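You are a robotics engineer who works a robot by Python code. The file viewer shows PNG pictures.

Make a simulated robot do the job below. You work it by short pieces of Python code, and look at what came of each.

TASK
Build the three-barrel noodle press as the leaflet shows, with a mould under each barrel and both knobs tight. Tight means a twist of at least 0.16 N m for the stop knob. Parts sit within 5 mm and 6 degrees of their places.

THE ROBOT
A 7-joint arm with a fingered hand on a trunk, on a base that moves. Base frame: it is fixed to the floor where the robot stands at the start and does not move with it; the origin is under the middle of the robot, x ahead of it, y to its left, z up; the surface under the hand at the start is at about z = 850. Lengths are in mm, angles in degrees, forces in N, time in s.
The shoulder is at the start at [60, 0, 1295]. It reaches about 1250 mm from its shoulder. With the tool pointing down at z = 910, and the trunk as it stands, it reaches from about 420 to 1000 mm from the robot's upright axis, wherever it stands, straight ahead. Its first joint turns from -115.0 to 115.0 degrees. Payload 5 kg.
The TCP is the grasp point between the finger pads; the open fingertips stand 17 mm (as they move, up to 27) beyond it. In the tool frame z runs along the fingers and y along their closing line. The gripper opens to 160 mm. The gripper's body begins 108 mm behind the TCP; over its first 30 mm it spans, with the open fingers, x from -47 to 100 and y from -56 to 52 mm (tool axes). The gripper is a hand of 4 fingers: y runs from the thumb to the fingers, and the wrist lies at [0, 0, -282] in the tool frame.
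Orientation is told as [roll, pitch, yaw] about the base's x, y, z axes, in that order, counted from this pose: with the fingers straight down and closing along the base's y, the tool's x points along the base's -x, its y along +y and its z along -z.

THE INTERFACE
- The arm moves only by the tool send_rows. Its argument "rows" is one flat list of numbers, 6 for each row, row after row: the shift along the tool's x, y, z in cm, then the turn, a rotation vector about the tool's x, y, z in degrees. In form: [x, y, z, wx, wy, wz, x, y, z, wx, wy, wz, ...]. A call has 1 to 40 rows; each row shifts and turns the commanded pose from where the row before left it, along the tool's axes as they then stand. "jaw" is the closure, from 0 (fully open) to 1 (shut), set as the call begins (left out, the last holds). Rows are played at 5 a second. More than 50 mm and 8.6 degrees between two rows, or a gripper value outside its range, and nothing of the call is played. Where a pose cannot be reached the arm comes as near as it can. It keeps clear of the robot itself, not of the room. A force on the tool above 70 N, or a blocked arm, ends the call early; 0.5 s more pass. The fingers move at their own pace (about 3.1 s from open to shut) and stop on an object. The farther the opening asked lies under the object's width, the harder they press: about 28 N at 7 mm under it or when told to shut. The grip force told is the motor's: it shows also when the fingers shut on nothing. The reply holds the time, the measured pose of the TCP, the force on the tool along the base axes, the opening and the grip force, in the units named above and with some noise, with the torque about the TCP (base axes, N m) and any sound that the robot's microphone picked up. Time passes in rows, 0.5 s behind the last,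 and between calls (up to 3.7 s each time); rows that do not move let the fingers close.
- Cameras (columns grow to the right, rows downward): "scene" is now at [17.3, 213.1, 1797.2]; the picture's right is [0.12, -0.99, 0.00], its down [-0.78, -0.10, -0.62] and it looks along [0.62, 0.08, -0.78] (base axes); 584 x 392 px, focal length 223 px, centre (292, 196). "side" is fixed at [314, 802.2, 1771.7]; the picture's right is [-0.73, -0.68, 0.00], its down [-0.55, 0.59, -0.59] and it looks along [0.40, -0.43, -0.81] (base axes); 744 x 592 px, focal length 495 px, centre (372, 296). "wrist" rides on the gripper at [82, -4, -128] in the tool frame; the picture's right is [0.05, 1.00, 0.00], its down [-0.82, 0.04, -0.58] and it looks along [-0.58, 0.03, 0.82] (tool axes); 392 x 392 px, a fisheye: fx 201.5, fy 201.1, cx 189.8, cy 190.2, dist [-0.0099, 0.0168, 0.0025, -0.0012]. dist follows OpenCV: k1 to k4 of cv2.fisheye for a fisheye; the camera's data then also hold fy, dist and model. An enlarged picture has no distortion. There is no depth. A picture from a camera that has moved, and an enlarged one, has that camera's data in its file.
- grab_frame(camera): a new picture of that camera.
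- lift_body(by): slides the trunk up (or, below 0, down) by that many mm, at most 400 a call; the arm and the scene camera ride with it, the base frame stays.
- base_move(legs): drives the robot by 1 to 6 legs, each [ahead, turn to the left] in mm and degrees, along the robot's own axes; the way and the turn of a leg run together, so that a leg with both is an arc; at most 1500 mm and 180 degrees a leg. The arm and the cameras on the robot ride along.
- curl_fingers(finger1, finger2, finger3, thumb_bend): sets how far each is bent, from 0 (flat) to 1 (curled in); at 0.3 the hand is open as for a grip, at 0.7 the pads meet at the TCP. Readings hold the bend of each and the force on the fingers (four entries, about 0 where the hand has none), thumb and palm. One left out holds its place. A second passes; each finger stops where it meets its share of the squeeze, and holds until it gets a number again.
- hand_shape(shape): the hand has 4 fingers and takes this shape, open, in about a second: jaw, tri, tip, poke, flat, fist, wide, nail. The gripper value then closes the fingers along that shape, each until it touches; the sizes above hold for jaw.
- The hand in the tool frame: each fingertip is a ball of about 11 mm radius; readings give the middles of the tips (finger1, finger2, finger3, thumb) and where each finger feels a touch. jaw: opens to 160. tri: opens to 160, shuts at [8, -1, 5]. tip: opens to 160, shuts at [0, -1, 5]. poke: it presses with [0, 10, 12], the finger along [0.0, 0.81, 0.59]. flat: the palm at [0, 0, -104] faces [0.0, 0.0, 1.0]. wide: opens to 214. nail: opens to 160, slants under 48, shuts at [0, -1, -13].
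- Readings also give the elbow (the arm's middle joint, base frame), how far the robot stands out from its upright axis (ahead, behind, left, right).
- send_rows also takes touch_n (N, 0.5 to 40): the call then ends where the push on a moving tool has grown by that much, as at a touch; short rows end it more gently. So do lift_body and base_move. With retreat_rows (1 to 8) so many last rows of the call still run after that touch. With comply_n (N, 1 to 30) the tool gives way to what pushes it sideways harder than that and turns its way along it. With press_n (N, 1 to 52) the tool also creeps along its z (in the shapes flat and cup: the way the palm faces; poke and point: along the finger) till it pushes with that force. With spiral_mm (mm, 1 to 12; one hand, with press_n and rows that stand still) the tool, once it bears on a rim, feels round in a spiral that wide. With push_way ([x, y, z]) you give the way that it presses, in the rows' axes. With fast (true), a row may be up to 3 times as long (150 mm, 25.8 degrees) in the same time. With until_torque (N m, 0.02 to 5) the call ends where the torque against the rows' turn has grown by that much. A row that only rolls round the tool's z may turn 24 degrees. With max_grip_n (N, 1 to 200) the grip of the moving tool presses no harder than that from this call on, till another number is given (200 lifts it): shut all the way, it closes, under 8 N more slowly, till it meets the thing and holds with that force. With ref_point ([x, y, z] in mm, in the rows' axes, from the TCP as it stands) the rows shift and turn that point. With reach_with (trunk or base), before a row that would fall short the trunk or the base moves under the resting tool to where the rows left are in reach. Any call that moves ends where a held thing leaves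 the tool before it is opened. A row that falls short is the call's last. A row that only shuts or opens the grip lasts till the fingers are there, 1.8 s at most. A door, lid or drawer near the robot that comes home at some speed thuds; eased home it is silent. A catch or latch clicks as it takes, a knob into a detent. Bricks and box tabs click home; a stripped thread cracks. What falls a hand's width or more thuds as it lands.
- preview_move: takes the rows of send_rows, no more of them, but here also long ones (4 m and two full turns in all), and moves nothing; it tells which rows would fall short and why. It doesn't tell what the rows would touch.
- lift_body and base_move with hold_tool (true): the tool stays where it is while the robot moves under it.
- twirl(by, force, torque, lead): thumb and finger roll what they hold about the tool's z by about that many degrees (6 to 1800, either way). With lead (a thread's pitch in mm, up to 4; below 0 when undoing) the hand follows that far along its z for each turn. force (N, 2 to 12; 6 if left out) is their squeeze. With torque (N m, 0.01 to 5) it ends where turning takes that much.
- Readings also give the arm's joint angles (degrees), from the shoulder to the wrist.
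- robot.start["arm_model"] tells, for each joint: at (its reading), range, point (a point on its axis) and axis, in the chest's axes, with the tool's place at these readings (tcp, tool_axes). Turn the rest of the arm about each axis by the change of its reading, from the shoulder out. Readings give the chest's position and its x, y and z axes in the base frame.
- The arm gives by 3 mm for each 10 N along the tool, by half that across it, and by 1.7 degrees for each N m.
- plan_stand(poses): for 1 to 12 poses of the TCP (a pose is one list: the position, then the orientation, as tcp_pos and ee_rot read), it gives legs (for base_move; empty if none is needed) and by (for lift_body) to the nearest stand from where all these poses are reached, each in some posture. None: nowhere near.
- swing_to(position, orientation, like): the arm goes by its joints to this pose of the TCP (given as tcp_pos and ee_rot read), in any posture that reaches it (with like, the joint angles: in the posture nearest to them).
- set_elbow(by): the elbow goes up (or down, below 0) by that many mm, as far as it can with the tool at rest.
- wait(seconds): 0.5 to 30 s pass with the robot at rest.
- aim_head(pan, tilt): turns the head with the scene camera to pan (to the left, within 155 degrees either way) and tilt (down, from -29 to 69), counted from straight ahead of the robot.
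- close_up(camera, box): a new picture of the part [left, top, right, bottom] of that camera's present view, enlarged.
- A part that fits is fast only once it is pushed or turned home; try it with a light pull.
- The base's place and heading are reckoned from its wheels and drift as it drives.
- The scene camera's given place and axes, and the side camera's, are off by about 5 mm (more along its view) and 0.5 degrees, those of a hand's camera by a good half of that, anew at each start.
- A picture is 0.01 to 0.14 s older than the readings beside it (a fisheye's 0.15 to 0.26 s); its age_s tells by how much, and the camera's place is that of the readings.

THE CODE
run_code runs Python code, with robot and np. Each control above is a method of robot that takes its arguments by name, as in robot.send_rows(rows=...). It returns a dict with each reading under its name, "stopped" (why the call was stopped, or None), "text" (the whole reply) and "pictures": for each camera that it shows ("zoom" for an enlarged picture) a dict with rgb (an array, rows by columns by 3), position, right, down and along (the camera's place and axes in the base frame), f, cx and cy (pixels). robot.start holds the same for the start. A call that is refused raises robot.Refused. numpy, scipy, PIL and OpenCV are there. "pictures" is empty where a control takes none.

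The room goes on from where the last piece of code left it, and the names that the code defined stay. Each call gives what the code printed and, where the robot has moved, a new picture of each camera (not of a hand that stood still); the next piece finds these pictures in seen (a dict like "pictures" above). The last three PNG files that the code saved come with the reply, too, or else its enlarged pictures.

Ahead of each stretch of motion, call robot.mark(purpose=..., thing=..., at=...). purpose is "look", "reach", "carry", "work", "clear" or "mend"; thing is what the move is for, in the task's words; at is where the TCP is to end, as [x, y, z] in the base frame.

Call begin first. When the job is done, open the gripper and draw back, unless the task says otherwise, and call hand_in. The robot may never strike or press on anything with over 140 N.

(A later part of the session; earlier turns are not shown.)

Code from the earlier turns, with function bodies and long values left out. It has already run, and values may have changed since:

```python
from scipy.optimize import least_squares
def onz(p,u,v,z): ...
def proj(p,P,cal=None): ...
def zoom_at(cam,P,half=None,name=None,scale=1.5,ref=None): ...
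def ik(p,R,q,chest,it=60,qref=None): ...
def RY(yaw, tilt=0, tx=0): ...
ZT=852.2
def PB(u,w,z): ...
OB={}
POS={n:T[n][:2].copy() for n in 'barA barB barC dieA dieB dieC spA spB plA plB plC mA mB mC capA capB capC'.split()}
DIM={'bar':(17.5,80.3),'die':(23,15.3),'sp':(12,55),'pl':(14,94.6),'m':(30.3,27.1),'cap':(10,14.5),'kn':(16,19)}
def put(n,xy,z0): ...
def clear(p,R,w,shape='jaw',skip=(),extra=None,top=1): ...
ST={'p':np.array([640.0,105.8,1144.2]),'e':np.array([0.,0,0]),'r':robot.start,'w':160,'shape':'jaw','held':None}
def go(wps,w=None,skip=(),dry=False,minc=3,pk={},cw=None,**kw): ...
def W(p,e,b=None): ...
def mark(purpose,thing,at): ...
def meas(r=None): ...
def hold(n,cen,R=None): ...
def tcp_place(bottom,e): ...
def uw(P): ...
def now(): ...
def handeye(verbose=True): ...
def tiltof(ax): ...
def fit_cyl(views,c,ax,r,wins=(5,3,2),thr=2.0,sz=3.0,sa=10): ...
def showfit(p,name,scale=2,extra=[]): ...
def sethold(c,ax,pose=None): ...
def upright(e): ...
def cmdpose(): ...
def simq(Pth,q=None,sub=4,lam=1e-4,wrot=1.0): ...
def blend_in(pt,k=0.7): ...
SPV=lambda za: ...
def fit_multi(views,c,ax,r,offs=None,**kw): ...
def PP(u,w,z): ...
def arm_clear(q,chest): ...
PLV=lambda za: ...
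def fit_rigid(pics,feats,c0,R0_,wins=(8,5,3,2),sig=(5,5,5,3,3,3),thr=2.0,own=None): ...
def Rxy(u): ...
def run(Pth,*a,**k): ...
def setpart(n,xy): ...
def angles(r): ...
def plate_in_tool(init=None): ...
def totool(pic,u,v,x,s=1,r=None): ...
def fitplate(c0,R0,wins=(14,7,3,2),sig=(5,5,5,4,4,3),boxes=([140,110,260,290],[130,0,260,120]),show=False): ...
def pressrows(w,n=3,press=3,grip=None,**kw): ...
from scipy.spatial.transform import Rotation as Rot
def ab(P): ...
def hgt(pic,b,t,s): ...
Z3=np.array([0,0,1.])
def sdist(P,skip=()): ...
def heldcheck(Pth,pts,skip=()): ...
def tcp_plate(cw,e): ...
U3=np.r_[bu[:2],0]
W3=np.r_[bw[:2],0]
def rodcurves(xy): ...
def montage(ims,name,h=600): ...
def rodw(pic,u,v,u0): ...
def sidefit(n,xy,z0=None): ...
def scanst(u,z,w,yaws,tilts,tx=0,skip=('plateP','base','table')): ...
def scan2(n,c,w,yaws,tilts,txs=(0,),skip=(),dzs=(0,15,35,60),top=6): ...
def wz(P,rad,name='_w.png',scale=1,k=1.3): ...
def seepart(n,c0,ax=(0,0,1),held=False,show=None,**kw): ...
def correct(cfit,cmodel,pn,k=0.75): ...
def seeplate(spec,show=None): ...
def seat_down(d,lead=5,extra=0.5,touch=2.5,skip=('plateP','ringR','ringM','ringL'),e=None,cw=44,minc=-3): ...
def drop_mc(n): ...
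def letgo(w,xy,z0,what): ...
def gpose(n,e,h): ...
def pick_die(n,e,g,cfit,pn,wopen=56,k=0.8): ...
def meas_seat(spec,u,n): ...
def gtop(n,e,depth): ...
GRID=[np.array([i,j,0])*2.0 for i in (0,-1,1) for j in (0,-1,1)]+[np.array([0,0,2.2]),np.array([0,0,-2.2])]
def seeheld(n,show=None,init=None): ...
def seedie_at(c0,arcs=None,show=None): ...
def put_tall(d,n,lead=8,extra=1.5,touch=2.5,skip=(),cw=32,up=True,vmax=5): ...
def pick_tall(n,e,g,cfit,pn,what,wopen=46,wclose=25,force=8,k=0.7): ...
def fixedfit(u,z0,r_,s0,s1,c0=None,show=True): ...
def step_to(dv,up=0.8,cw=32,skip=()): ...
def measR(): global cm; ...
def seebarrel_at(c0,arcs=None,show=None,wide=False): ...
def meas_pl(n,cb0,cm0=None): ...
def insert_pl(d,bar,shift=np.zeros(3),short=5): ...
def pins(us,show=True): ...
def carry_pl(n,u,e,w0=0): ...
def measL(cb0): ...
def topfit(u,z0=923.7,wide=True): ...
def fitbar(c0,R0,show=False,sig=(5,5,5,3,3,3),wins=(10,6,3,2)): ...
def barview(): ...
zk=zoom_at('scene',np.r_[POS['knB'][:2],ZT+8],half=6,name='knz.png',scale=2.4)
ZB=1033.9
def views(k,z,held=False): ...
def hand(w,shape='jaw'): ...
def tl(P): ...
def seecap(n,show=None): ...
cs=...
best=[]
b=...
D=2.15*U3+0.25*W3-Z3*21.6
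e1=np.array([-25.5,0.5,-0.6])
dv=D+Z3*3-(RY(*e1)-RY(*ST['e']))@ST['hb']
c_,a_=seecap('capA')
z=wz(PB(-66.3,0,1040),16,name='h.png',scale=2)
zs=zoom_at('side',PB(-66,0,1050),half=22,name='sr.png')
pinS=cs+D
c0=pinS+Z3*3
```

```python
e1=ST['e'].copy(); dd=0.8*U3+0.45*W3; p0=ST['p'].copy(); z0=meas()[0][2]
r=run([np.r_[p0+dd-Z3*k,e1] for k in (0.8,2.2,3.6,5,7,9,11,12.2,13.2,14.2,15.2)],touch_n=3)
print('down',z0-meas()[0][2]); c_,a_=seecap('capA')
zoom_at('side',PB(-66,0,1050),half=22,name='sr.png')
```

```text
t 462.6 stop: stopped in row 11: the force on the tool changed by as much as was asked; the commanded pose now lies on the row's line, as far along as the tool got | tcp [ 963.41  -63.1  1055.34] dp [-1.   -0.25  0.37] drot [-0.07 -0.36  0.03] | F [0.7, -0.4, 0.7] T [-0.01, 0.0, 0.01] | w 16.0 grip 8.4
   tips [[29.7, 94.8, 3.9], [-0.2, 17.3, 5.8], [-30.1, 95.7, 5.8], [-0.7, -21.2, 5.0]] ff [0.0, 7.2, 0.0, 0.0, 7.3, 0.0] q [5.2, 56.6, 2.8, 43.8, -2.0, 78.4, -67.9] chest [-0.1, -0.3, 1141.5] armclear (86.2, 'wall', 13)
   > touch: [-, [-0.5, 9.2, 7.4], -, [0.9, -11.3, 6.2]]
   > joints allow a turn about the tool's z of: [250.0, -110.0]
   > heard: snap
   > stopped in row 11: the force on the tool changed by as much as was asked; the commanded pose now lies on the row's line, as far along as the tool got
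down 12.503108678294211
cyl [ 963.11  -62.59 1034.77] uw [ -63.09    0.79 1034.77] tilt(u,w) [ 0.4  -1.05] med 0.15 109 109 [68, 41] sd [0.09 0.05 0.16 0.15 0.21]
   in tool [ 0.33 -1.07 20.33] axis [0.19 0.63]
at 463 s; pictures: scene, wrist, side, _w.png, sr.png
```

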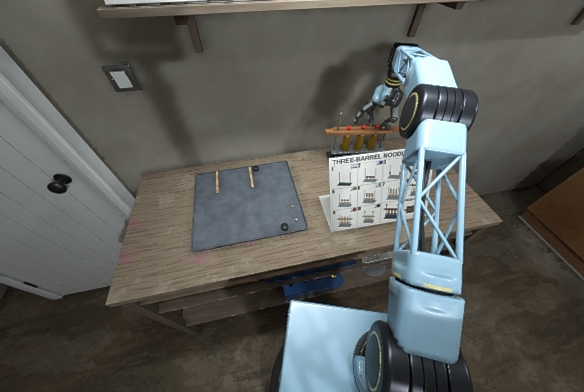

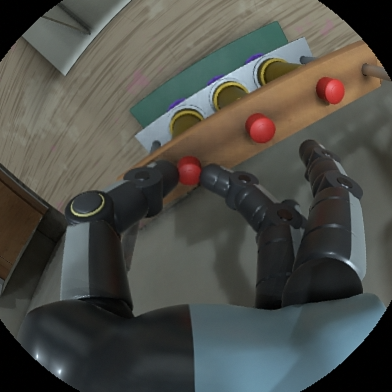

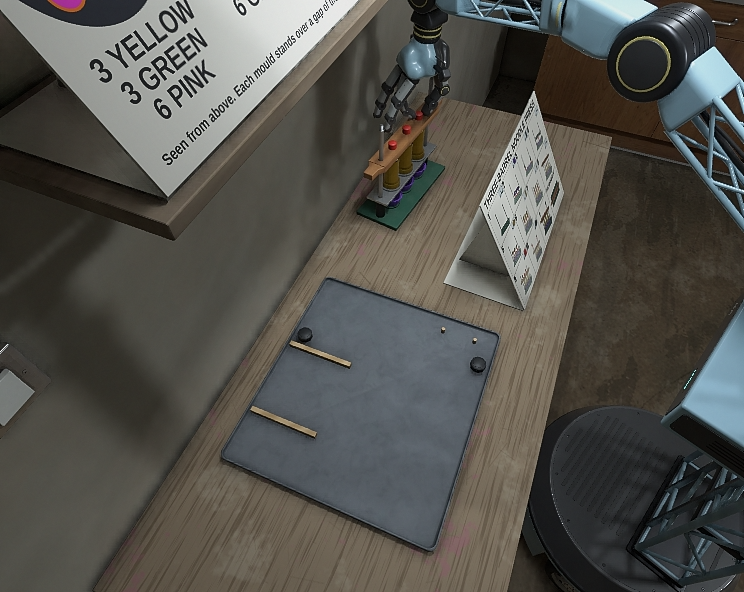

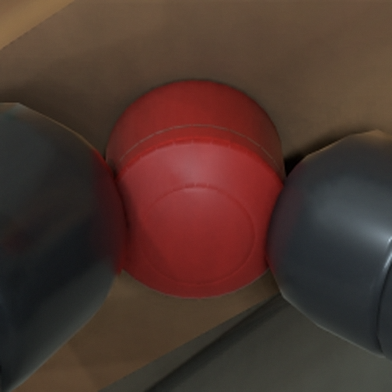

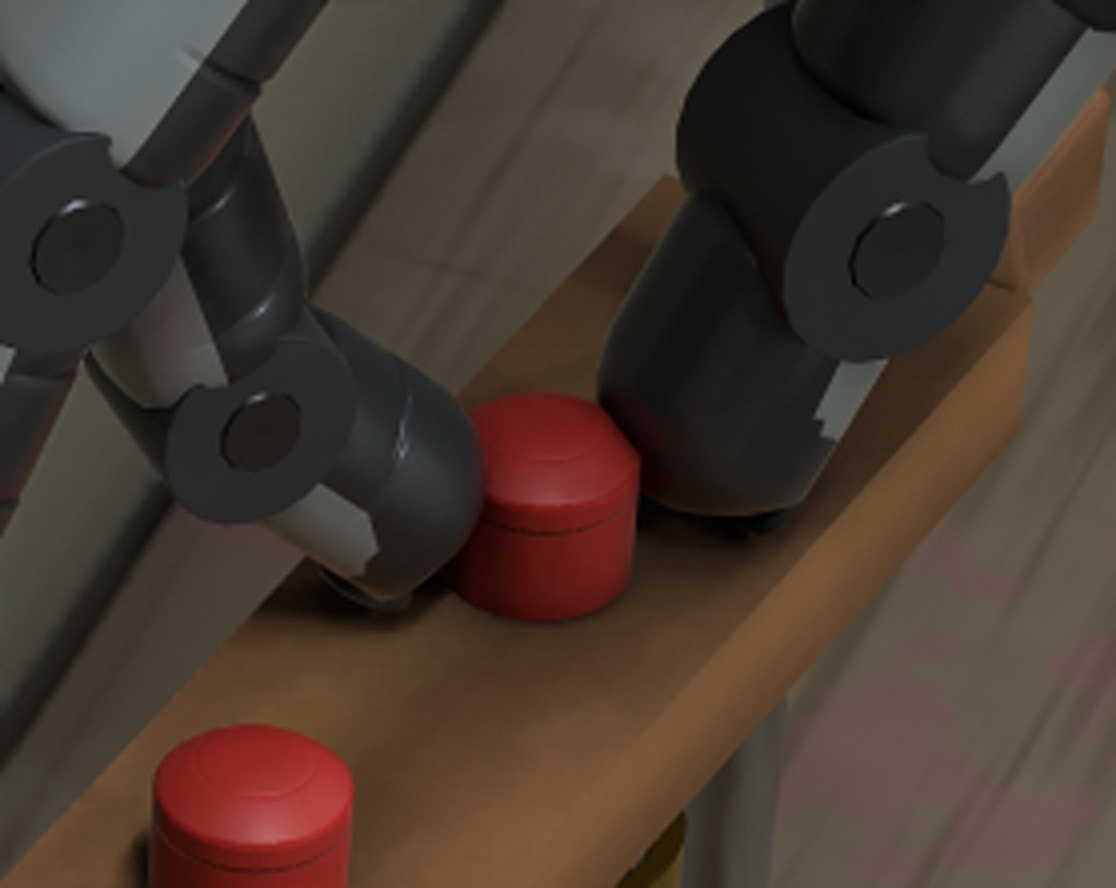

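```python
mark('work','red cap: light pull',ST['p']+Z3*2.5)
e1=ST['e'].copy(); p0=ST['p'].copy()
r=run([np.r_[p0+Z3*k,e1] for k in (1.2,2.5)],still=2)
print(OB['wall'],OB['shelf'],OB['brh0'],OB['brh1'],OB['brv0'],OB['brv1'],sep='\n')
q0=np.array(ST['r']['joint angles'],float)
for u in (118.4,-118.4):
    print('u',u,'wall',sdist(np.array([PB(u,0,1150)]),skip=[k for k in OB if k!='wall']))
    for chz in (1110,1141.5,1165,1185,1205,1230):
        s=''
        for tz in (1137,1150,1158):
            q=q0.copy()
            for y in (-25,10,55): q,er=ik(PB(u,0,tz),RY(y),q,[0,0,chz])
            s+=f' z{tz}: q4 {q[3]:.0f} q6 {q[5]:.0f} q7 {q[6]:.0f} err {er:.3f} {arm_clear(q,[0,0,chz])} |'
        print(chz,s)
```

```text
t 463.5 stop: None | tcp [ 964.52  -63.11 1056.94] dp [ 0.1  -0.25 -0.53] drot [ 0.02 -0.41  0.03] | F [-0.2, -0.6, -1.4] T [0.02, -0.02, 0.0] | w 15.9 grip 7.9
   tips [[29.7, 94.8, 3.9], [-0.2, 17.3, 5.8], [-30.1, 95.7, 5.8], [-0.7, -21.2, 5.0]] ff [0.0, 6.5, 0.0, 0.0, 5.7, 0.0] q [5.2, 56.7, 2.9, 43.4, -2.0, 78.7, -67.9] chest [0.1, -0.3, 1141.5] armclear (85.2, 'wall', 13)
   > mean force: [0.02, 0.1, -1.0]
   > touch: [-, [0.2, 9.5, 6.7], -, [1.4, -11.4, 6.9]]
   > joints allow a turn about the tool's z of: [250.0, -110.0]
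('b', array([1043.39,  384.54, 1200.  ]), array([[ 0.94, -0.35,  0.  ],
       [ 0.35,  0.94,  0.  ],
       [ 0.  ,  0.  ,  1.  ]]), array([ 100., 2000., 1200.]))
('b', array([ 876.83,  237.9 , 1511.5 ]), array([[ 0.94, -0.35,  0.  ],
       [ 0.35,  0.94,  0.  ],
       [ 0.  ,  0.  ,  1.  ]]), array([112. , 560. ,   8.5]))
('b', array([ 745.82,  602.06, 1495.  ]), array([[ 0.94, -0.35,  0.  ],
       [ 0.35,  0.94,  0.  ],
       [ 0.  ,  0.  ,  1.  ]]), array([108.,  13.,   9.]))
('b', array([1016.24, -131.7 , 1495.  ]), array([[ 0.94, -0.35,  0.  ],
       [ 0.35,  0.94,  0.  ],
       [ 0.  ,  0.  ,  1.  ]]), array([108.,  13.,   9.]))
('b', array([ 834.95,  634.91, 1433.  ]), array([[ 0.94, -0.35,  0.  ],
       [ 0.35,  0.94,  0.  ],
       [ 0.  ,  0.  ,  1.  ]]), array([12., 13., 70.]))
('b', array([1105.38,  -98.84, 1433.  ]), array([[ 0.94, -0.35,  0.  ],
       [ 0.35,  0.94,  0.  ],
       [ 0.  ,  0.  ,  1.  ]]), array([12., 13., 70.]))
u 118.4 wall [(103.3, 'wall')]
1110  z1137: q4 42 q6 88 q7 -132 err 0.000 (33.6, 'shelf', 8) | z1150: q4 40 q6 90 q7 -133 err 0.000 (24.1, 'shelf', 8) | z1158: q4 39 q6 91 q7 -133 err 0.000 (18.4, 'shelf', 8) |
1141.5  z1137: q4 46 q6 84 q7 -132 err 0.000 (25.8, 'shelf', 8) | z1150: q4 45 q6 86 q7 -132 err 0.000 (15.9, 'shelf', 8) | z1158: q4 44 q6 87 q7 -132 err 0.000 (9.9, 'shelf', 8) |
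1165  z1137: q4 49 q6 81 q7 -131 err 0.000 (20.1, 'shelf', 7) | z1150: q4 48 q6 83 q7 -132 err 0.000 (10.3, 'shelf', 8) | z1158: q4 47 q6 84 q7 -132 err 0.000 (4.2, 'shelf', 8) |
1185  z1137: q4 51 q6 79 q7 -131 err 0.000 (14.9, 'shelf', 7) | z1150: q4 50 q6 81 q7 -131 err 0.000 (5.9, 'shelf', 8) | z1158: q4 49 q6 82 q7 -131 err 0.000 (-0.4, 'shelf', 8) |
1205  z1137: q4 52 q6 77 q7 -131 err 0.000 (10.0, 'shelf', 7) | z1150: q4 51 q6 79 q7 -131 err 0.000 (1.6, 'shelf', 7) | z1158: q4 51 q6 79 q7 -131 err 0.000 (-4.7, 'shelf', 8) |
1230  z1137: q4 54 q6 75 q7 -130 err 0.000 (4.0, 'shelf', 7) | z1150: q4 53 q6 76 q7 -130 err 0.000 (-4.3, 'shelf', 7) | z1158: q4 53 q6 77 q7 -130 err 0.000 (-9.7, 'shelf', 8) |
u -118.4 wall [(139.1, 'wall')]
1110  z1137: q4 21 q6 97 q7 -151 err 0.024 (29.7, 'brh1', 11) | z1150: q4 2 q6 108 q7 -152 err 0.039 (18.1, 'brh1', 11) | z1158: q4 2 q6 109 q7 -152 err 0.048 (11.2, 'brh1', 11) |
1141.5  z1137: q4 18 q6 98 q7 -151 err 0.000 (26.3, 'brh1', 11) | z1150: q4 2 q6 106 q7 -152 err 0.006 (14.4, 'brh1', 11) | z1158: q4 13 q6 101 q7 -152 err 0.039 (6.6, 'brh1', 11) |
1165  z1137: q4 26 q6 92 q7 -150 err 0.000 (26.3, 'brh1', 11) | z1150: q4 22 q6 95 q7 -150 err 0.000 (13.3, 'brh1', 11) | z1158: q4 19 q6 97 q7 -151 err 0.000 (5.3, 'brh1', 11) |
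1185  z1137: q4 30 q6 89 q7 -149 err 0.000 (26.3, 'brh1', 11) | z1150: q4 27 q6 91 q7 -150 err 0.000 (13.3, 'brh1', 11) | z1158: q4 25 q6 92 q7 -150 err 0.000 (5.3, 'brh1', 11) |
1205  z1137: q4 33 q6 86 q7 -149 err 0.000 (26.3, 'brh1', 11) | z1150: q4 31 q6 88 q7 -149 err 0.000 (13.3, 'brh1', 11) | z1158: q4 30 q6 89 q7 -149 err 0.000 (5.3, 'brh1', 11) |
1230  z1137: q4 36 q6 83 q7 -148 err 0.000 (26.3, 'brh1', 11) | z1150: q4 34 q6 85 q7 -148 err 0.000 (13.3, 'brh1', 11) | z1158: q4 33 q6 86 q7 -149 err 0.000 (5.3, 'brh1', 11) |
at 464 s; pictures: scene, wrist, side
```

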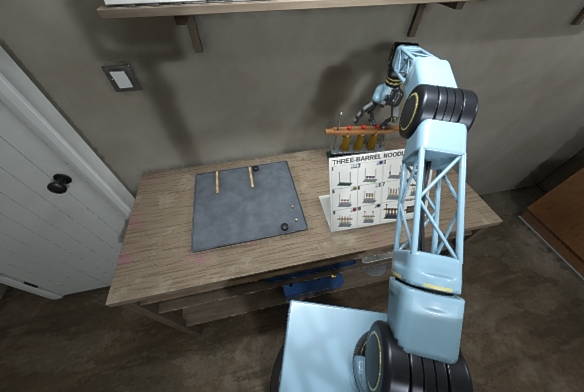

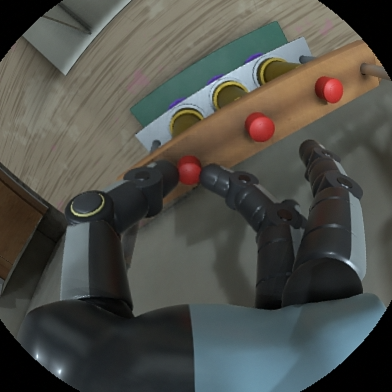

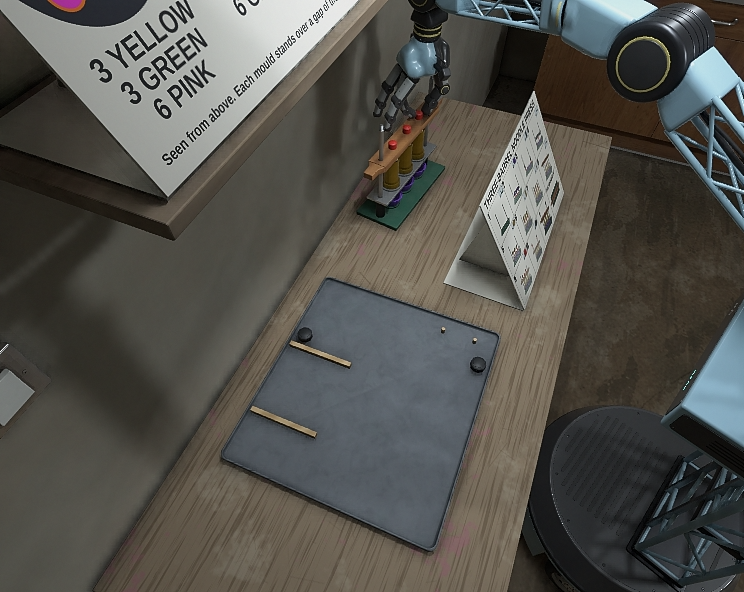

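```python
r=run([np.r_[p0+Z3*0.6,e1]],quiet=True)
drop_mc('capA'); put('capA',PB(-66,0.5,0)[:2],ZB); ST['held']=None
mark('clear','red cap',p0+Z3*35)
r=run([np.r_[p0+Z3*0.8,e1]],w=27,quiet=True); print('opened',r['gripper_width'],r['finger forces'],r['fingertips'])
POS['knB']=np.array([483.9,301.6]); put('knB',POS['knB'],ZT)
eK=np.array([34,0,-0.8]); gK=gpose('knB',eK,21.3); hK=gK+Z3*30
mark('reach','black knob',gK)
wps=[W(ST['p']+Z3*38+U3*3-W3*3,e1,12),W(PB(-30,-130,1098),[-25,0,-1],55),W(PB(330,-165,1090),[5,0,-1],100),W(hK+np.array([55,15,85]),[28,0,-0.8],60),W(hK,eK)]
r=go(wps,pk=dict(vmax=45,acc=11),minc=6,skip=('capA','wbar','plApin','plA'),still=1)
if r:
    z=wz(np.r_[POS['knB'],ZT+10],26,name='h.png',scale=2.2)
    zoom_at('side',PB(0,0,1040),half=45,name='sr.png')
```

```text
opened 27.2 [0.1, 0.0, 0.1, 0.0, 0.1, 0.0] [[30.0, 119.9, -11.3], [-0.2, 23.8, 6.1], [-29.8, 121.3, -11.7], [-1.2, -26.8, 3.7]]
rows 22 hand [(8.8, 'wall', 0, [-30.0, 124.0, -14.0]), (15.2, 'knB', 21, [6.0, 23.0, 18.0]), (27.8, 'rodL', 6, [-30.0, 124.0, -14.0]), (32.2, 'capC', 3, [36.0, 95.0, 16.0])] arm (66.1, 'shelf', 9) q_end [-20.  28.  18. 125. -15.  30. -75.] j7 -75 -67 ikerr 0.0
t 470.7 stop: None | tcp [482.07 302.6  901.98] dp [-1.59  0.64 -1.52] drot [-0.14 -0.12  0.13] | F [-0.4, -0.2, 0.3] T [0.01, 0.0, 0.03] | w 27.1 grip 0.0
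   tips [[30.5, 122.2, -12.5], [-0.2, 23.8, 6.1], [-30.4, 124.2, -15.1], [-1.2, -26.8, 3.7]] ff [0.0, 0.0, 0.0, 0.0, 0.0, 0.0] q [-18.9, 27.6, 18.8, 125.1, -16.7, 29.4, -73.9] chest [-0.1, -0.1, 1141.8] armclear (153.6, 'leaf', 11)
   > joints allow a turn about the tool's z of: [320.0, -140.0]
at 471 s; pictures: scene, wrist, side, h.png, sr.png
```

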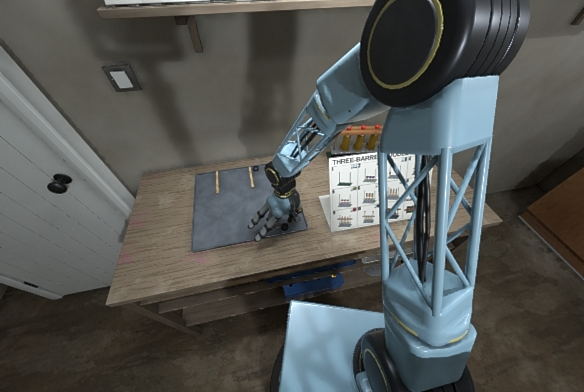

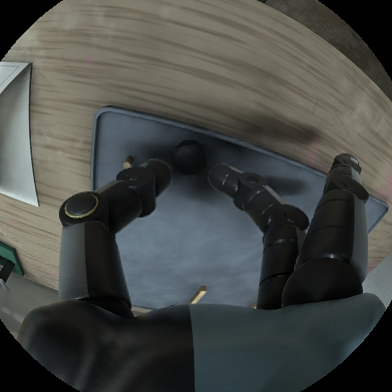

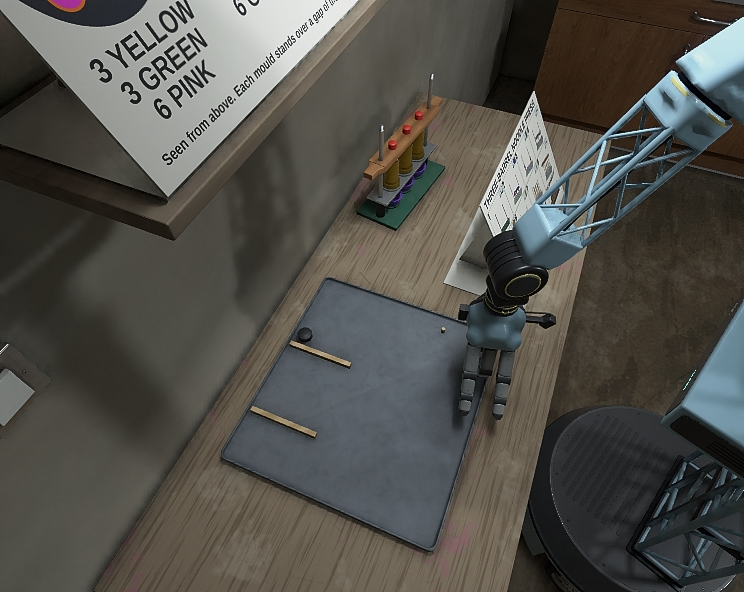

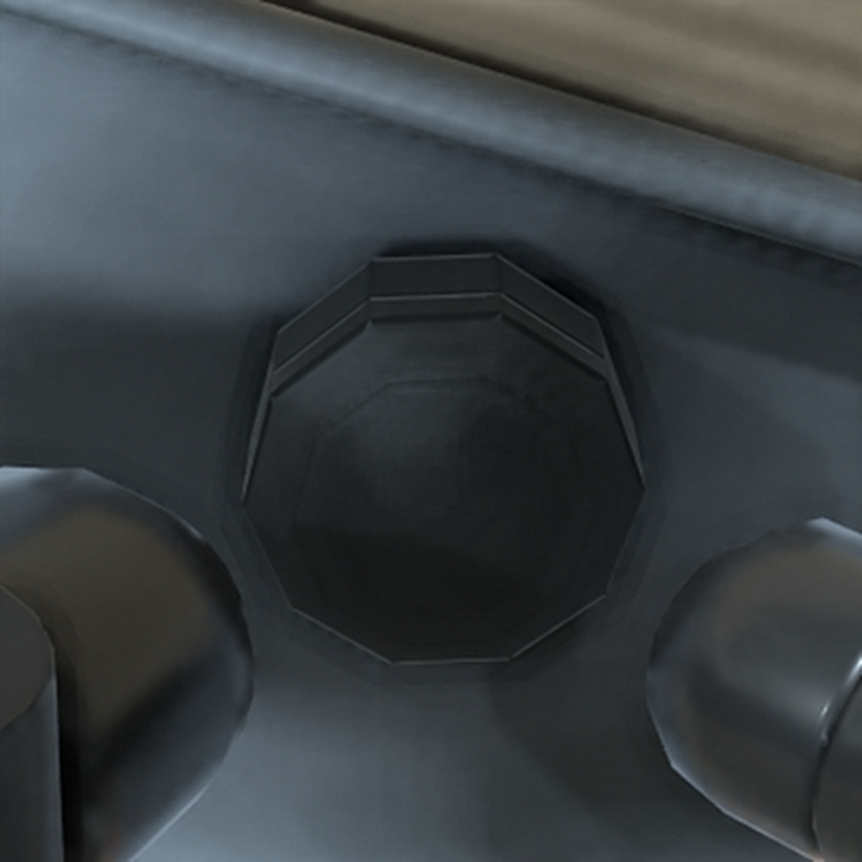

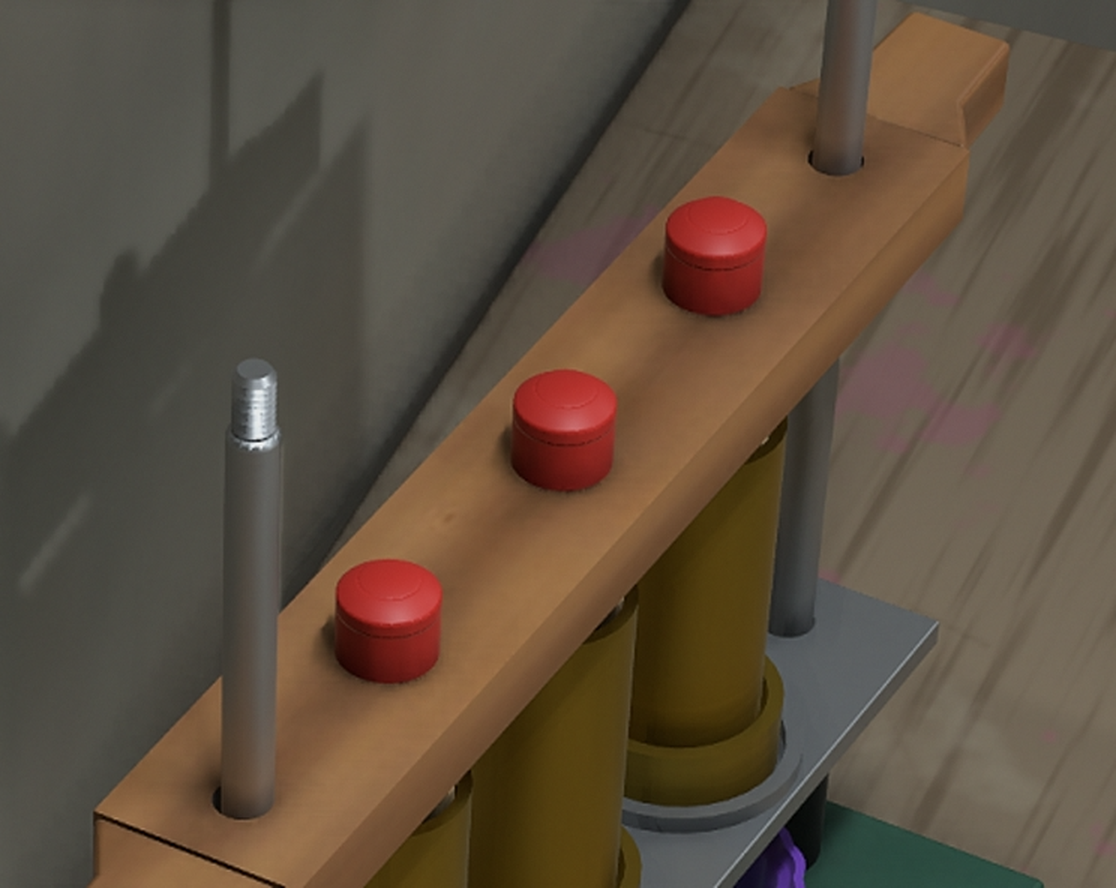

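```python
def deca(c,R,ph,k): a=np.radians(ph+36*np.array(k)); return np.c_[c[0]+R*np.cos(a),c[1]+R*np.sin(a),np.full(len(a),c[2])]
def px(l,s): return (np.array(l,float)+.5)/s-.5
def assign(p,uv,c,ph):
    P=np.array([onz(p,u,v,c[2]) for u,v in uv]); a=np.degrees(np.arctan2(P[:,1]-c[1],P[:,0]-c[0])); return np.round((a-ph)/36).astype(int),a
Wt=px([(371,321),(500,316),(606,378),(644,486),(607,595),(510,659),(392,662),(292,606),(244,499),(272,398)],2.2)
Wb=px([(372,260),(495,254),(598,318),(277,330)],2.2); Ws=px([(371,299),(501,293),(604,361),(275,375)],2.2)
St=px([(660,298),(748,303),(820,354),(838,436),(806,513),(725,551),(626,546),(553,497),(538,417),(576,340)],2.4); Sb=px([(631,608),(724,616)],2.4)
c0=np.r_[POS['knB'],ZT+17]
_,a=assign(z,Wt,np.mean([onz(z,u,v,c0[2]) for u,v in Wt],0),0); ph=np.degrees(np.angle(np.exp(1j*np.radians(a*10)).mean()))/10; print(ph)
kW,_=assign(z,Wt,c0,ph); kS,_=assign(zk,St,c0,ph); kWb=kW[[0,1,2,9]]; kSb=kS[[6,5]]
def f(x):
    c=x[:3]; R,ph,hb,Rb,hs=x[3:8]; cs=c+np.r_[x[8:10],0]
    return np.r_[(proj(z,deca(c,R,ph,kW))-Wt).ravel(),(proj(z,deca(c-Z3*hb,Rb,ph,kWb))-Wb).ravel(),(proj(z,deca(c-Z3*hs,Rb,ph,kWb))-Ws).ravel(),(proj(zk,deca(cs,R,ph,kS))-St).ravel(),(proj(zk,deca(cs-Z3*hb,Rb,ph,kSb))-Sb).ravel(),x[8:10]/1.0]
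s=least_squares(f,np.r_[c0,16,ph,13,16,4,0,0]); print(s.x.round(2),np.abs(s.fun).mean().round(2),s.x[2]-ZT); print(np.sqrt(np.diag(np.linalg.inv(s.jac.T@s.jac))).round(2))
pn,Rn=now(); print((s.x[:3]-pn)@Rn,pn[2]-ZT,meas()[0][2]-ZT)
for nm,pts,h in (('foot',[(0,28),(420,135),(862,262)],0),):
    Ps=[onz(z,u/2.2,v/2.2,ZT+h) for u,v in pts]; d=Ps[2]-Ps[0]; d/=np.linalg.norm(d); n_=np.array([-d[1],d[0],0]); print(nm,np.degrees(np.arctan2(d[1],d[0])).round(1),[round(float((P-s.x[:3])@n_),1) for P in Ps])
```

```text
-14.324611210490716
[484.92 303.51 866.55  16.11 -14.5   12.16  16.23   3.69   0.66  -1.19] 0.64 14.351541815056862
[0.43 0.35 1.09 0.09 0.14 0.26 0.14 0.28 0.26 0.24]
[-1.94 -0.68 35.63] 49.97836664882766 49.777714530764
foot 111.8 [22.6, 23.2, 22.6]
at 471 s; pictures: none, as the robot has not moved
```

```python
KN=dict(R=16.15,hb=12.2,hs=3.7,Rb=16.23)
POS['knB']=s.x[:2].copy(); put('knB',POS['knB'],ZT); phB=s.x[4]
cK=np.r_[s.x[:2],ZT]
e=np.array([38,0,-0.8]); ST['p']=ST['p']+0*(pn-ST['p'])
tgt=cK-RY(*e)@np.array([0,-0.8,22.0]); d=tgt-pn; print(d)
r=go([W(ST['p']+d*np.array([1,1,.35]),e,3),W(ST['p']+d,e)],w=42,skip=('knB',),minc=-2,pk=dict(vmax=7,acc=3),still=1)
pn,Rn=now(); print(pn[2]-ZT,meas()[0][2]-ZT)
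z=wz(np.r_[POS['knB'],ZT+10],24,name='h.png',scale=2.2)
```

```text
[  1.51   1.35 -27.97]
rows 6 hand [(4.3, 'table', 5, [6.0, 30.0, 18.0]), (5.6, 'rim1', 5, [0.0, 31.0, 6.0])] arm (145.3, 'leaf', 11) q_end [-20.  31.  18. 125. -19.  27. -76.] j7 -76 -75 ikerr 0.0
t 472.2 stop: None | tcp [484.72 304.02 875.57] dp [-0.46  0.72  0.04] drot [-0.06 -0.21 -0.27] | F [-0.7, 0.0, -0.5] T [0.03, -0.04, -0.03] | w 41.2 grip 0.1
   tips [[30.5, 122.2, -12.5], [0.3, 30.2, 6.3], [-30.4, 124.2, -15.1], [-0.4, -34.3, 4.7]] ff [0.0, 0.1, 0.0, 0.0, 0.0, 0.1] q [-19.5, 30.6, 18.1, 125.0, -19.5, 26.8, -75.3] chest [-0.2, -0.1, 1141.8] armclear (144.8, 'leaf', 11)
   > joints allow a turn about the tool's z of: [320.0, -140.0]
22.01175013955367 23.37291996859028
at 472 s; pictures: scene, wrist, side, h.png
```

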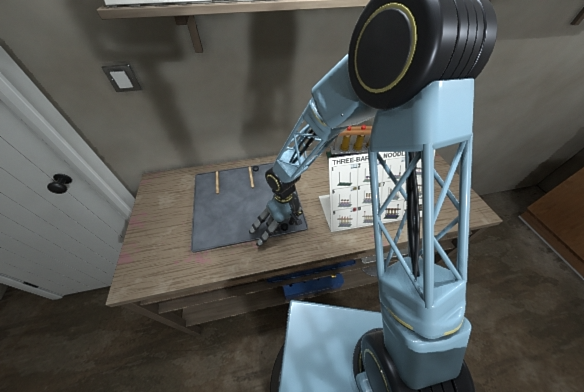

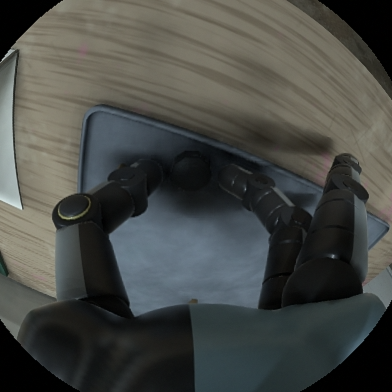

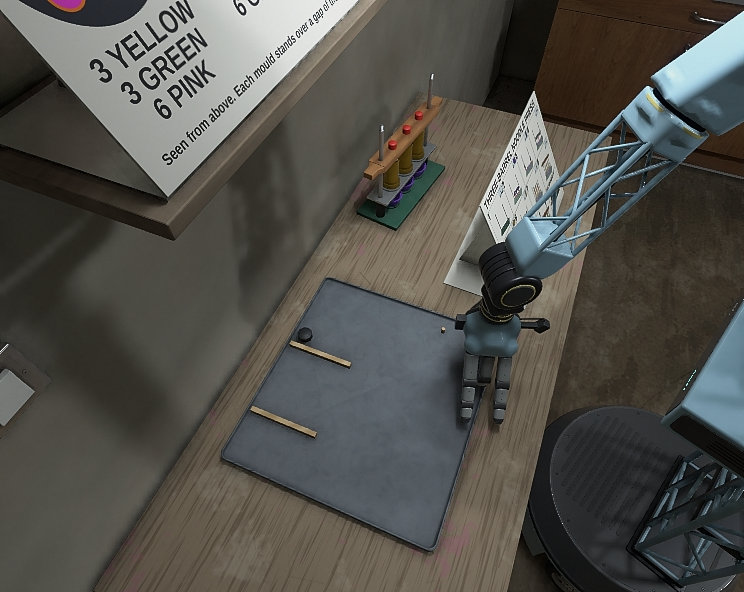

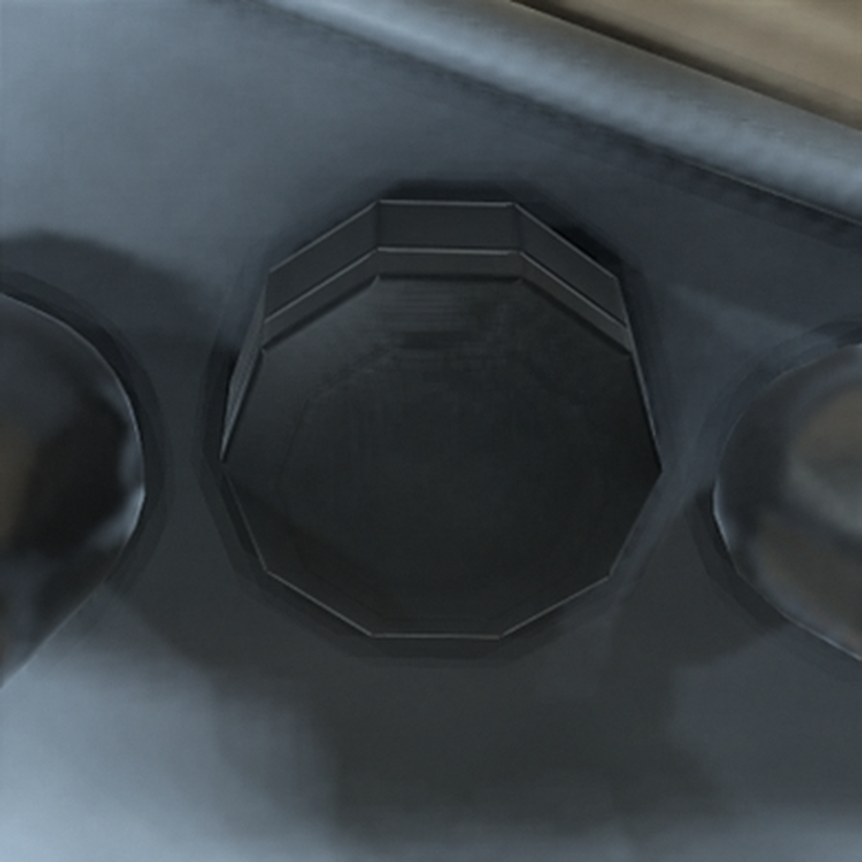

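```python
def knfit(z,top,bot,s=2.2,R=None,sa=0.01,c0=None):
    """top: corner pixels of the top edge; bot: dict index-in-top -> pixel of the wall's bottom corner"""
    R=R or KN['R']; T=px(top,s); pn,Rn=now()
    zt=(pn[2]-8) if c0 is None else c0[2]
    P=np.array([onz(z,u,v,zt) for u,v in T])
    A=np.c_[2*P[:,:2],np.ones(len(P))]; cc=np.linalg.lstsq(A,(P[:,:2]**2).sum(1),rcond=None)[0]; c=np.r_[cc[:2],zt]
    _,a=assign(z,T,c,0); ph=np.degrees(np.angle(np.exp(1j*np.radians(a*10)).mean()))/10; k,_=assign(z,T,c,ph)
    kb=k[list(bot.keys())]; B=px(list(bot.values()),s)
    def pts(x,dz,R_,kk):
        Rt=Rot.from_rotvec(np.radians([x[4],x[5],0])).as_matrix(); return deca([0,0,dz],R_,x[3],kk)@Rt.T+x[:3]
    def f(x): return np.r_[(proj(z,pts(x,0,R,k))-T).ravel(),(proj(z,pts(x,-KN['hb'],R+0.12,kb))-B).ravel(),x[4:6]/sa]
    s_=least_squares(f,np.r_[c,ph,0,0]); x=s_.x; ax=Rot.from_rotvec(np.radians([x[4],x[5],0])).apply([0,0,1])
    print('top edge',x[:3].round(2),'uw',uw(x[:3]),'ph',x[3].round(1),'tilt(u,w)',tiltof(ax),'res',np.abs(s_.fun).mean().round(2),'in tool',((x[:3]-pn)@Rn).round(2),'axis',np.degrees((Rn.T@ax)[:2]).round(2))
    return x[:3],ax,x[3]
top=[(379,277),(520,280),(628,352),(662,468),(611,574),(502,638),(372,635),(268,572),(222,464),(263,349)]; bot={0:(381,201),1:(514,204),2:(616,275),9:(269,272)}
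for R_ in (16,16.15,16.3): ct,ax,ph=knfit(z,top,bot,R=R_); print(ct[2]-ZT)
ct,ax,ph=knfit(z,top,bot)
```

```text
top edge [484.03 303.8  866.67] uw [ 391.69 -395.35  866.67] ph -14.2 tilt(u,w) [-0. -0.] res 0.45 in tool [0.12 0.59 7.55] axis [-0.14  0.6 ]
14.468468962622751
top edge [484.54 304.28 865.5 ] uw [ 392.06 -394.76  865.5 ] ph -14.2 tilt(u,w) [ 0. -0.] res 0.44 in tool [-0.58  0.64  8.72] axis [-0.14  0.6 ]
13.298802899259499
top edge [485.05 304.76 864.33] uw [ 392.43 -394.16  864.33] ph -14.2 tilt(u,w) [0. 0.] res 0.45 in tool [-1.27  0.69  9.89] axis [-0.14  0.6 ]
12.128722343680352
top edge [484.54 304.28 865.5 ] uw [ 392.06 -394.76  865.5 ] ph -14.2 tilt(u,w) [ 0. -0.] res 0.44 in tool [-0.58  0.64  8.72] axis [-0.14  0.6 ]
at 472 s; pictures: none, as the robot has not moved
```

```python
p0=ST['p'].copy(); d=Rn@np.array([-0.6,1.5,1.0])
r=run([np.r_[p0+d,e]]*4,w=12,max_grip_n=8)
if min(r['finger forces'][1],r['finger forces'][4])>2.5 and r['fingertips'][1][2]>4:
    DIM['kn']=(16.2,16.5); hold('knB',np.r_[POS['knB'],ZT])
    mark('carry','black knob onto the left rod',PB(118.4,0,1148))
    r=run([np.r_[ST['p']+Z3*z_,e] for z_ in (3,9,17)])
pn,Rn=now(); z=wz(pn+Rn@np.array([0,-1,12]),24,name='h.png',scale=2.2)
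zc=zoom_at('scene',pn+Rn@np.array([0,-1,12]),half=8,name='c.png',scale=1.5)
```

```text
t 473.5 stop: None | tcp [483.11 305.42 873.18] dp [-1.61  0.56 -1.37] drot [-0.06 -0.21 -0.27] | F [0.2, -0.6, 0.1] T [0.0, 0.0, 0.0] | w 28.1 grip 8.2
   tips [[29.4, 110.4, -2.5], [0.4, 22.5, 5.3], [-30.4, 111.9, -5.4], [0.6, -26.7, 3.5]] ff [0.0, 7.0, 0.0, 0.0, 7.0, 0.1] q [-19.8, 30.8, 18.0, 125.0, -19.6, 26.6, -75.0] chest [-0.1, -0.1, 1141.8] armclear (146.1, 'leaf', 11)
   > mean force: [-0.13, 0.19, 0.37]
   > touch: [-, [1.1, 15.1, 5.8], -, [1.3, -16.3, 4.6]]
   > joints allow a turn about the tool's z of: [320.0, -140.0]
t 474.7 stop: None | tcp [483.66 305.81 890.48] dp [-1.07  0.94 -1.07] drot [ 0.14 -0.31  0.22] | F [0.4, 0.1, -0.1] T [-0.01, -0.03, 0.0] | w 27.5 grip 7.8
   tips [[30.0, 93.1, 3.9], [0.4, 22.5, 5.3], [-30.0, 94.6, 5.2], [0.6, -26.7, 3.5]] ff [0.0, 7.0, 0.0, 0.0, 6.9, 0.1] q [-18.6, 29.0, 19.4, 125.0, -18.7, 28.4, -76.2] chest [-0.1, 0.0, 1141.8] armclear (151.1, 'leaf', 11)
   > touch: [-, [0.4, 14.9, 6.2], -, [0.5, -15.3, 5.0]]
   > joints allow a turn about the tool's z of: [320.0, -140.0]
at 475 s; pictures: scene, wrist, side, h.png, c.png
```

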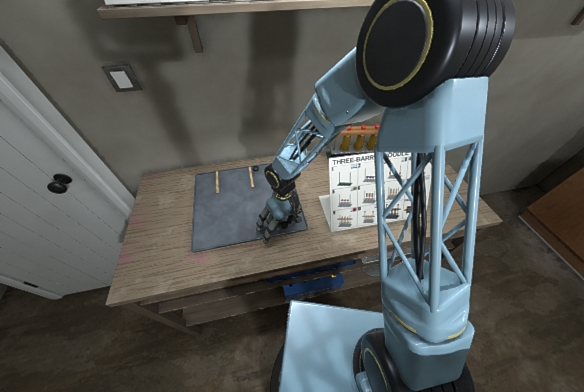

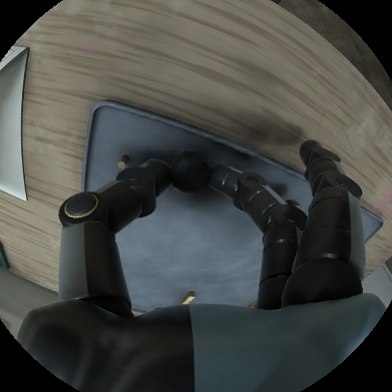

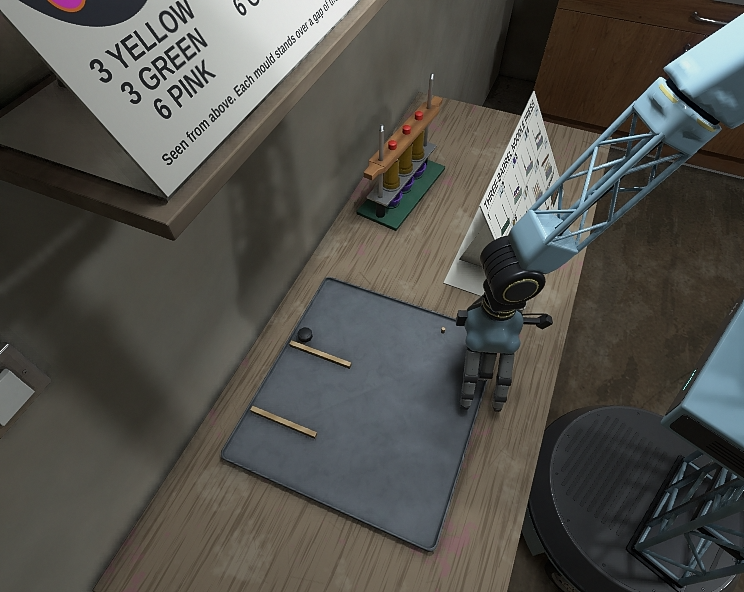

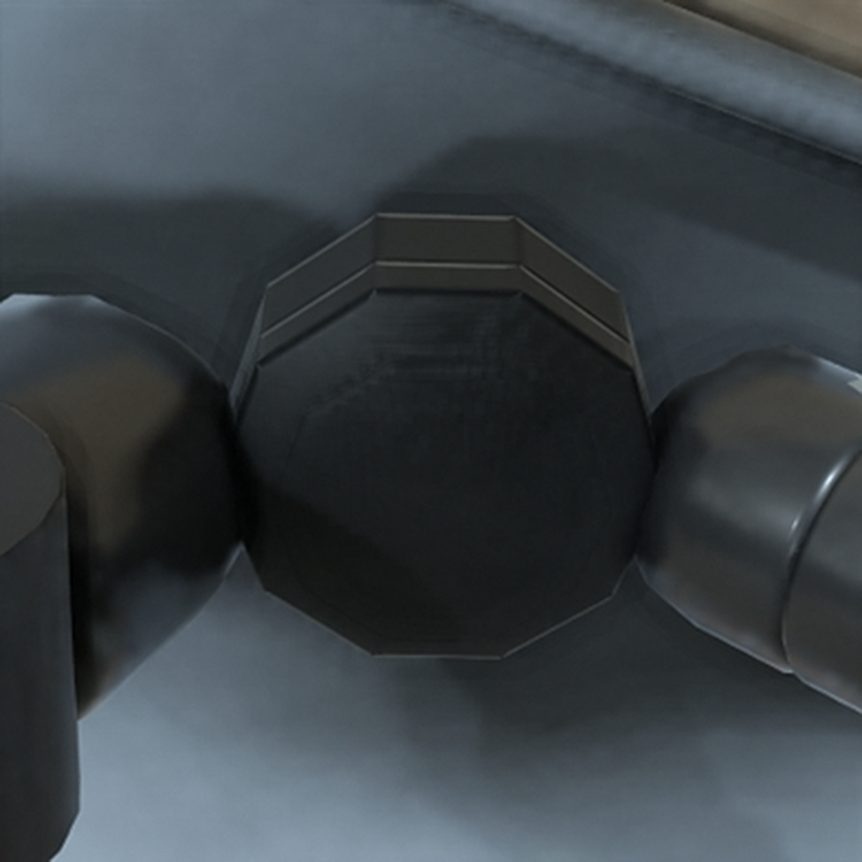

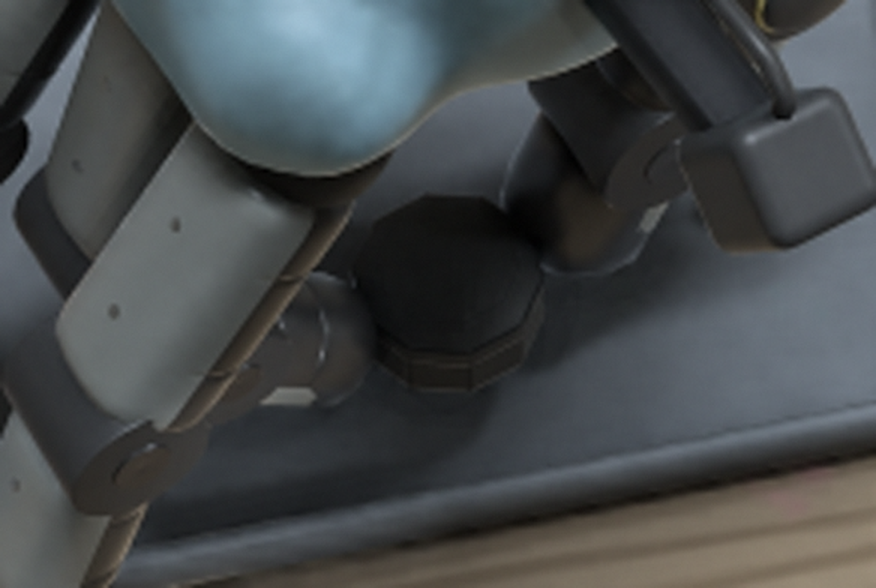

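```python
top=[(375,290),(522,292),(634,367),(614,594),(503,657),(371,655),(267,590),(258,365)]; bot={0:(378,213),1:(515,217),2:(620,291),7:(266,287)}
ct,ax,ph=knfit(z,top,bot,R=16.0,sa=2); pn,Rn=now()
ST['hb']=(ct-pn)@Rn+np.array([0,0,14.3]); ST['hax']=Rn.T@ax; print(ST['hb'])
eN=upright(np.array([72,0,0.])); eN[0]=72; print(eN)
eN=np.array([72,0.0,-0.6])
hN=tcp_place(PB(118.4+27,-2,1131.5),eN)
wpsN=[W(ST['p']+np.array([25,15,90]),[42,0,-1],60),W(PB(320,-130,1085),[65,0,-.6],100),W(PB(185,-30,1148),eN,30),W(hN,eN)]
P_=go(wpsN,cw=30,pk=dict(vmax=45,acc=10),dry=True); print(hN)
for y in (20,35,50,65,80,90): print(y,clear(PB(118.4,0,1137),RY(y),40,'tip',skip=('rodL',),top=3))
```

```text
top edge [482.08 303.92 887.44] uw [ 392.21 -397.24  887.44] ph -13.8 tilt(u,w) [-0.32 -0.61] res 0.35 in tool [ 0.98 -0.21  4.53] axis [0.44 0.62]
[ 0.98 -0.21 18.83]
[72.   -0.44 -0.62]
rows 17 hand [(9.0, 'rodL', 16, [8.0, -4.0, 13.0]), (15.7, 'rim1', 0, [6.0, 24.0, 18.0]), (34.3, 'shelf', 13, [0.0, 0.0, -282.0]), (74.4, 'leaf', 7, [88.0, -4.0, -140.0])] arm (14.4, 'shelf', 8) q_end [   1.   52.   28.   45.  -21.   87. -144.] j7 -144 -77 ikerr 0.0
[ 918.97  142.07 1150.33]
20 [(41.3, 'wall', [0.0, 0.0, -282.0]), (43.0, 'shelf', [0.0, 0.0, -282.0]), (71.5, 'capC', [6.0, -32.0, 16.0])]
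35 [(41.3, 'wall', [0.0, 0.0, -282.0]), (43.0, 'shelf', [0.0, 0.0, -282.0]), (71.8, 'capC', [6.0, -32.0, 16.0])]
50 [(36.0, 'wall', [-38.0, -45.0, -155.0]), (43.0, 'shelf', [0.0, 0.0, -282.0]), (73.2, 'capC', [6.0, -32.0, 16.0])]
65 [(32.6, 'wall', [-38.0, -45.0, -155.0]), (43.0, 'shelf', [0.0, 0.0, -282.0]), (75.6, 'capC', [6.0, -32.0, 16.0])]
80 [(31.5, 'wall', [0.0, -65.0, -57.0]), (43.0, 'shelf', [0.0, 0.0, -282.0]), (78.9, 'capC', [6.0, -32.0, 16.0])]
90 [(26.7, 'wall', [0.0, -65.0, -57.0]), (43.0, 'shelf', [0.0, 0.0, -282.0]), (81.5, 'capC', [6.0, -32.0, 16.0])]
at 475 s; pictures: scene, wrist, side
```

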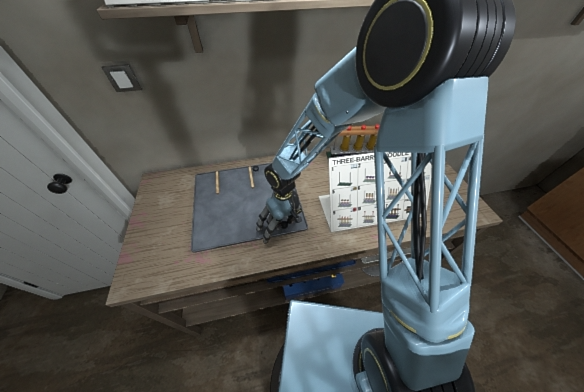

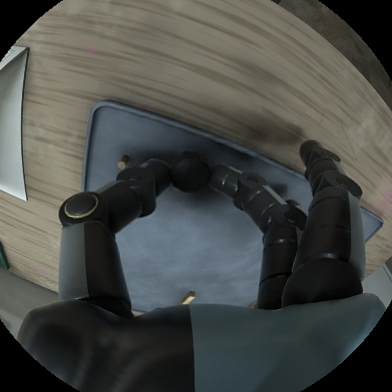

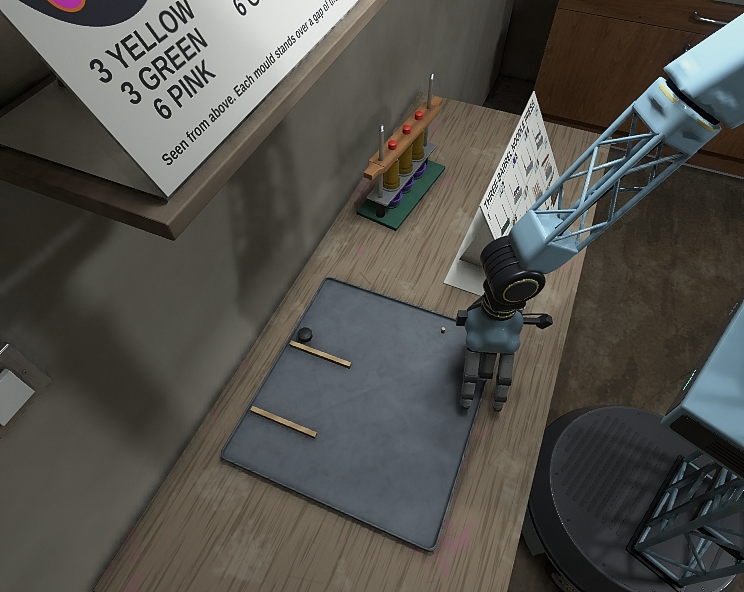

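```python
hN=hN+Z3*1; wpsN[-1]=W(hN,eN)
r=go(wpsN,cw=30,pk=dict(vmax=45,acc=9),minc=6,still=1)
pn,Rn=now(); z=wz(pn+Rn@np.array([8,-3,14]),30,name='h.png',scale=2.2)
zs=zoom_at('side',PB(130,0,1135),half=22,name='sr.png')
zc=zoom_at('scene',PB(130,0,1135),half=10,name='c.png',scale=1.5)
```

```text
rows 18 hand [(9.6, 'rodL', 17, [8.0, -4.0, 13.0]), (15.4, 'rim1', 0, [6.0, 24.0, 18.0]), (34.9, 'shelf', 14, [0.0, 0.0, -282.0]), (74.4, 'leaf', 7, [88.0, -4.0, -140.0])] arm (14.0, 'shelf', 8) q_end [   1.   52.   28.   45.  -21.   87. -144.] j7 -144 -77 ikerr 0.0
t 478.6 stop: None | tcp [ 916.46  142.35 1151.64] dp [-2.52  0.28  0.31] drot [-0.01 -0.38  0.03] | F [-0.1, 0.1, -1.1] T [0.02, -0.01, -0.02] | w 27.5 grip 7.6
   tips [[30.0, 93.1, 3.9], [0.4, 22.5, 5.3], [-30.2, 94.7, 4.9], [0.6, -26.7, 3.5]] ff [0.1, 6.9, 0.1, 0.1, 7.0, 0.0] q [0.9, 51.4, 26.8, 45.1, -20.4, 86.9, -144.5] chest [0.0, -0.2, 1141.2] armclear (11.9, 'shelf', 8)
   > touch: [-, [0.4, 15.1, 6.1], -, [0.8, -16.2, 4.9]]
   > joints allow a turn about the tool's z of: [340.0, -30.0]
at 479 s; pictures: scene, wrist, side, h.png, sr.png, c.png
```

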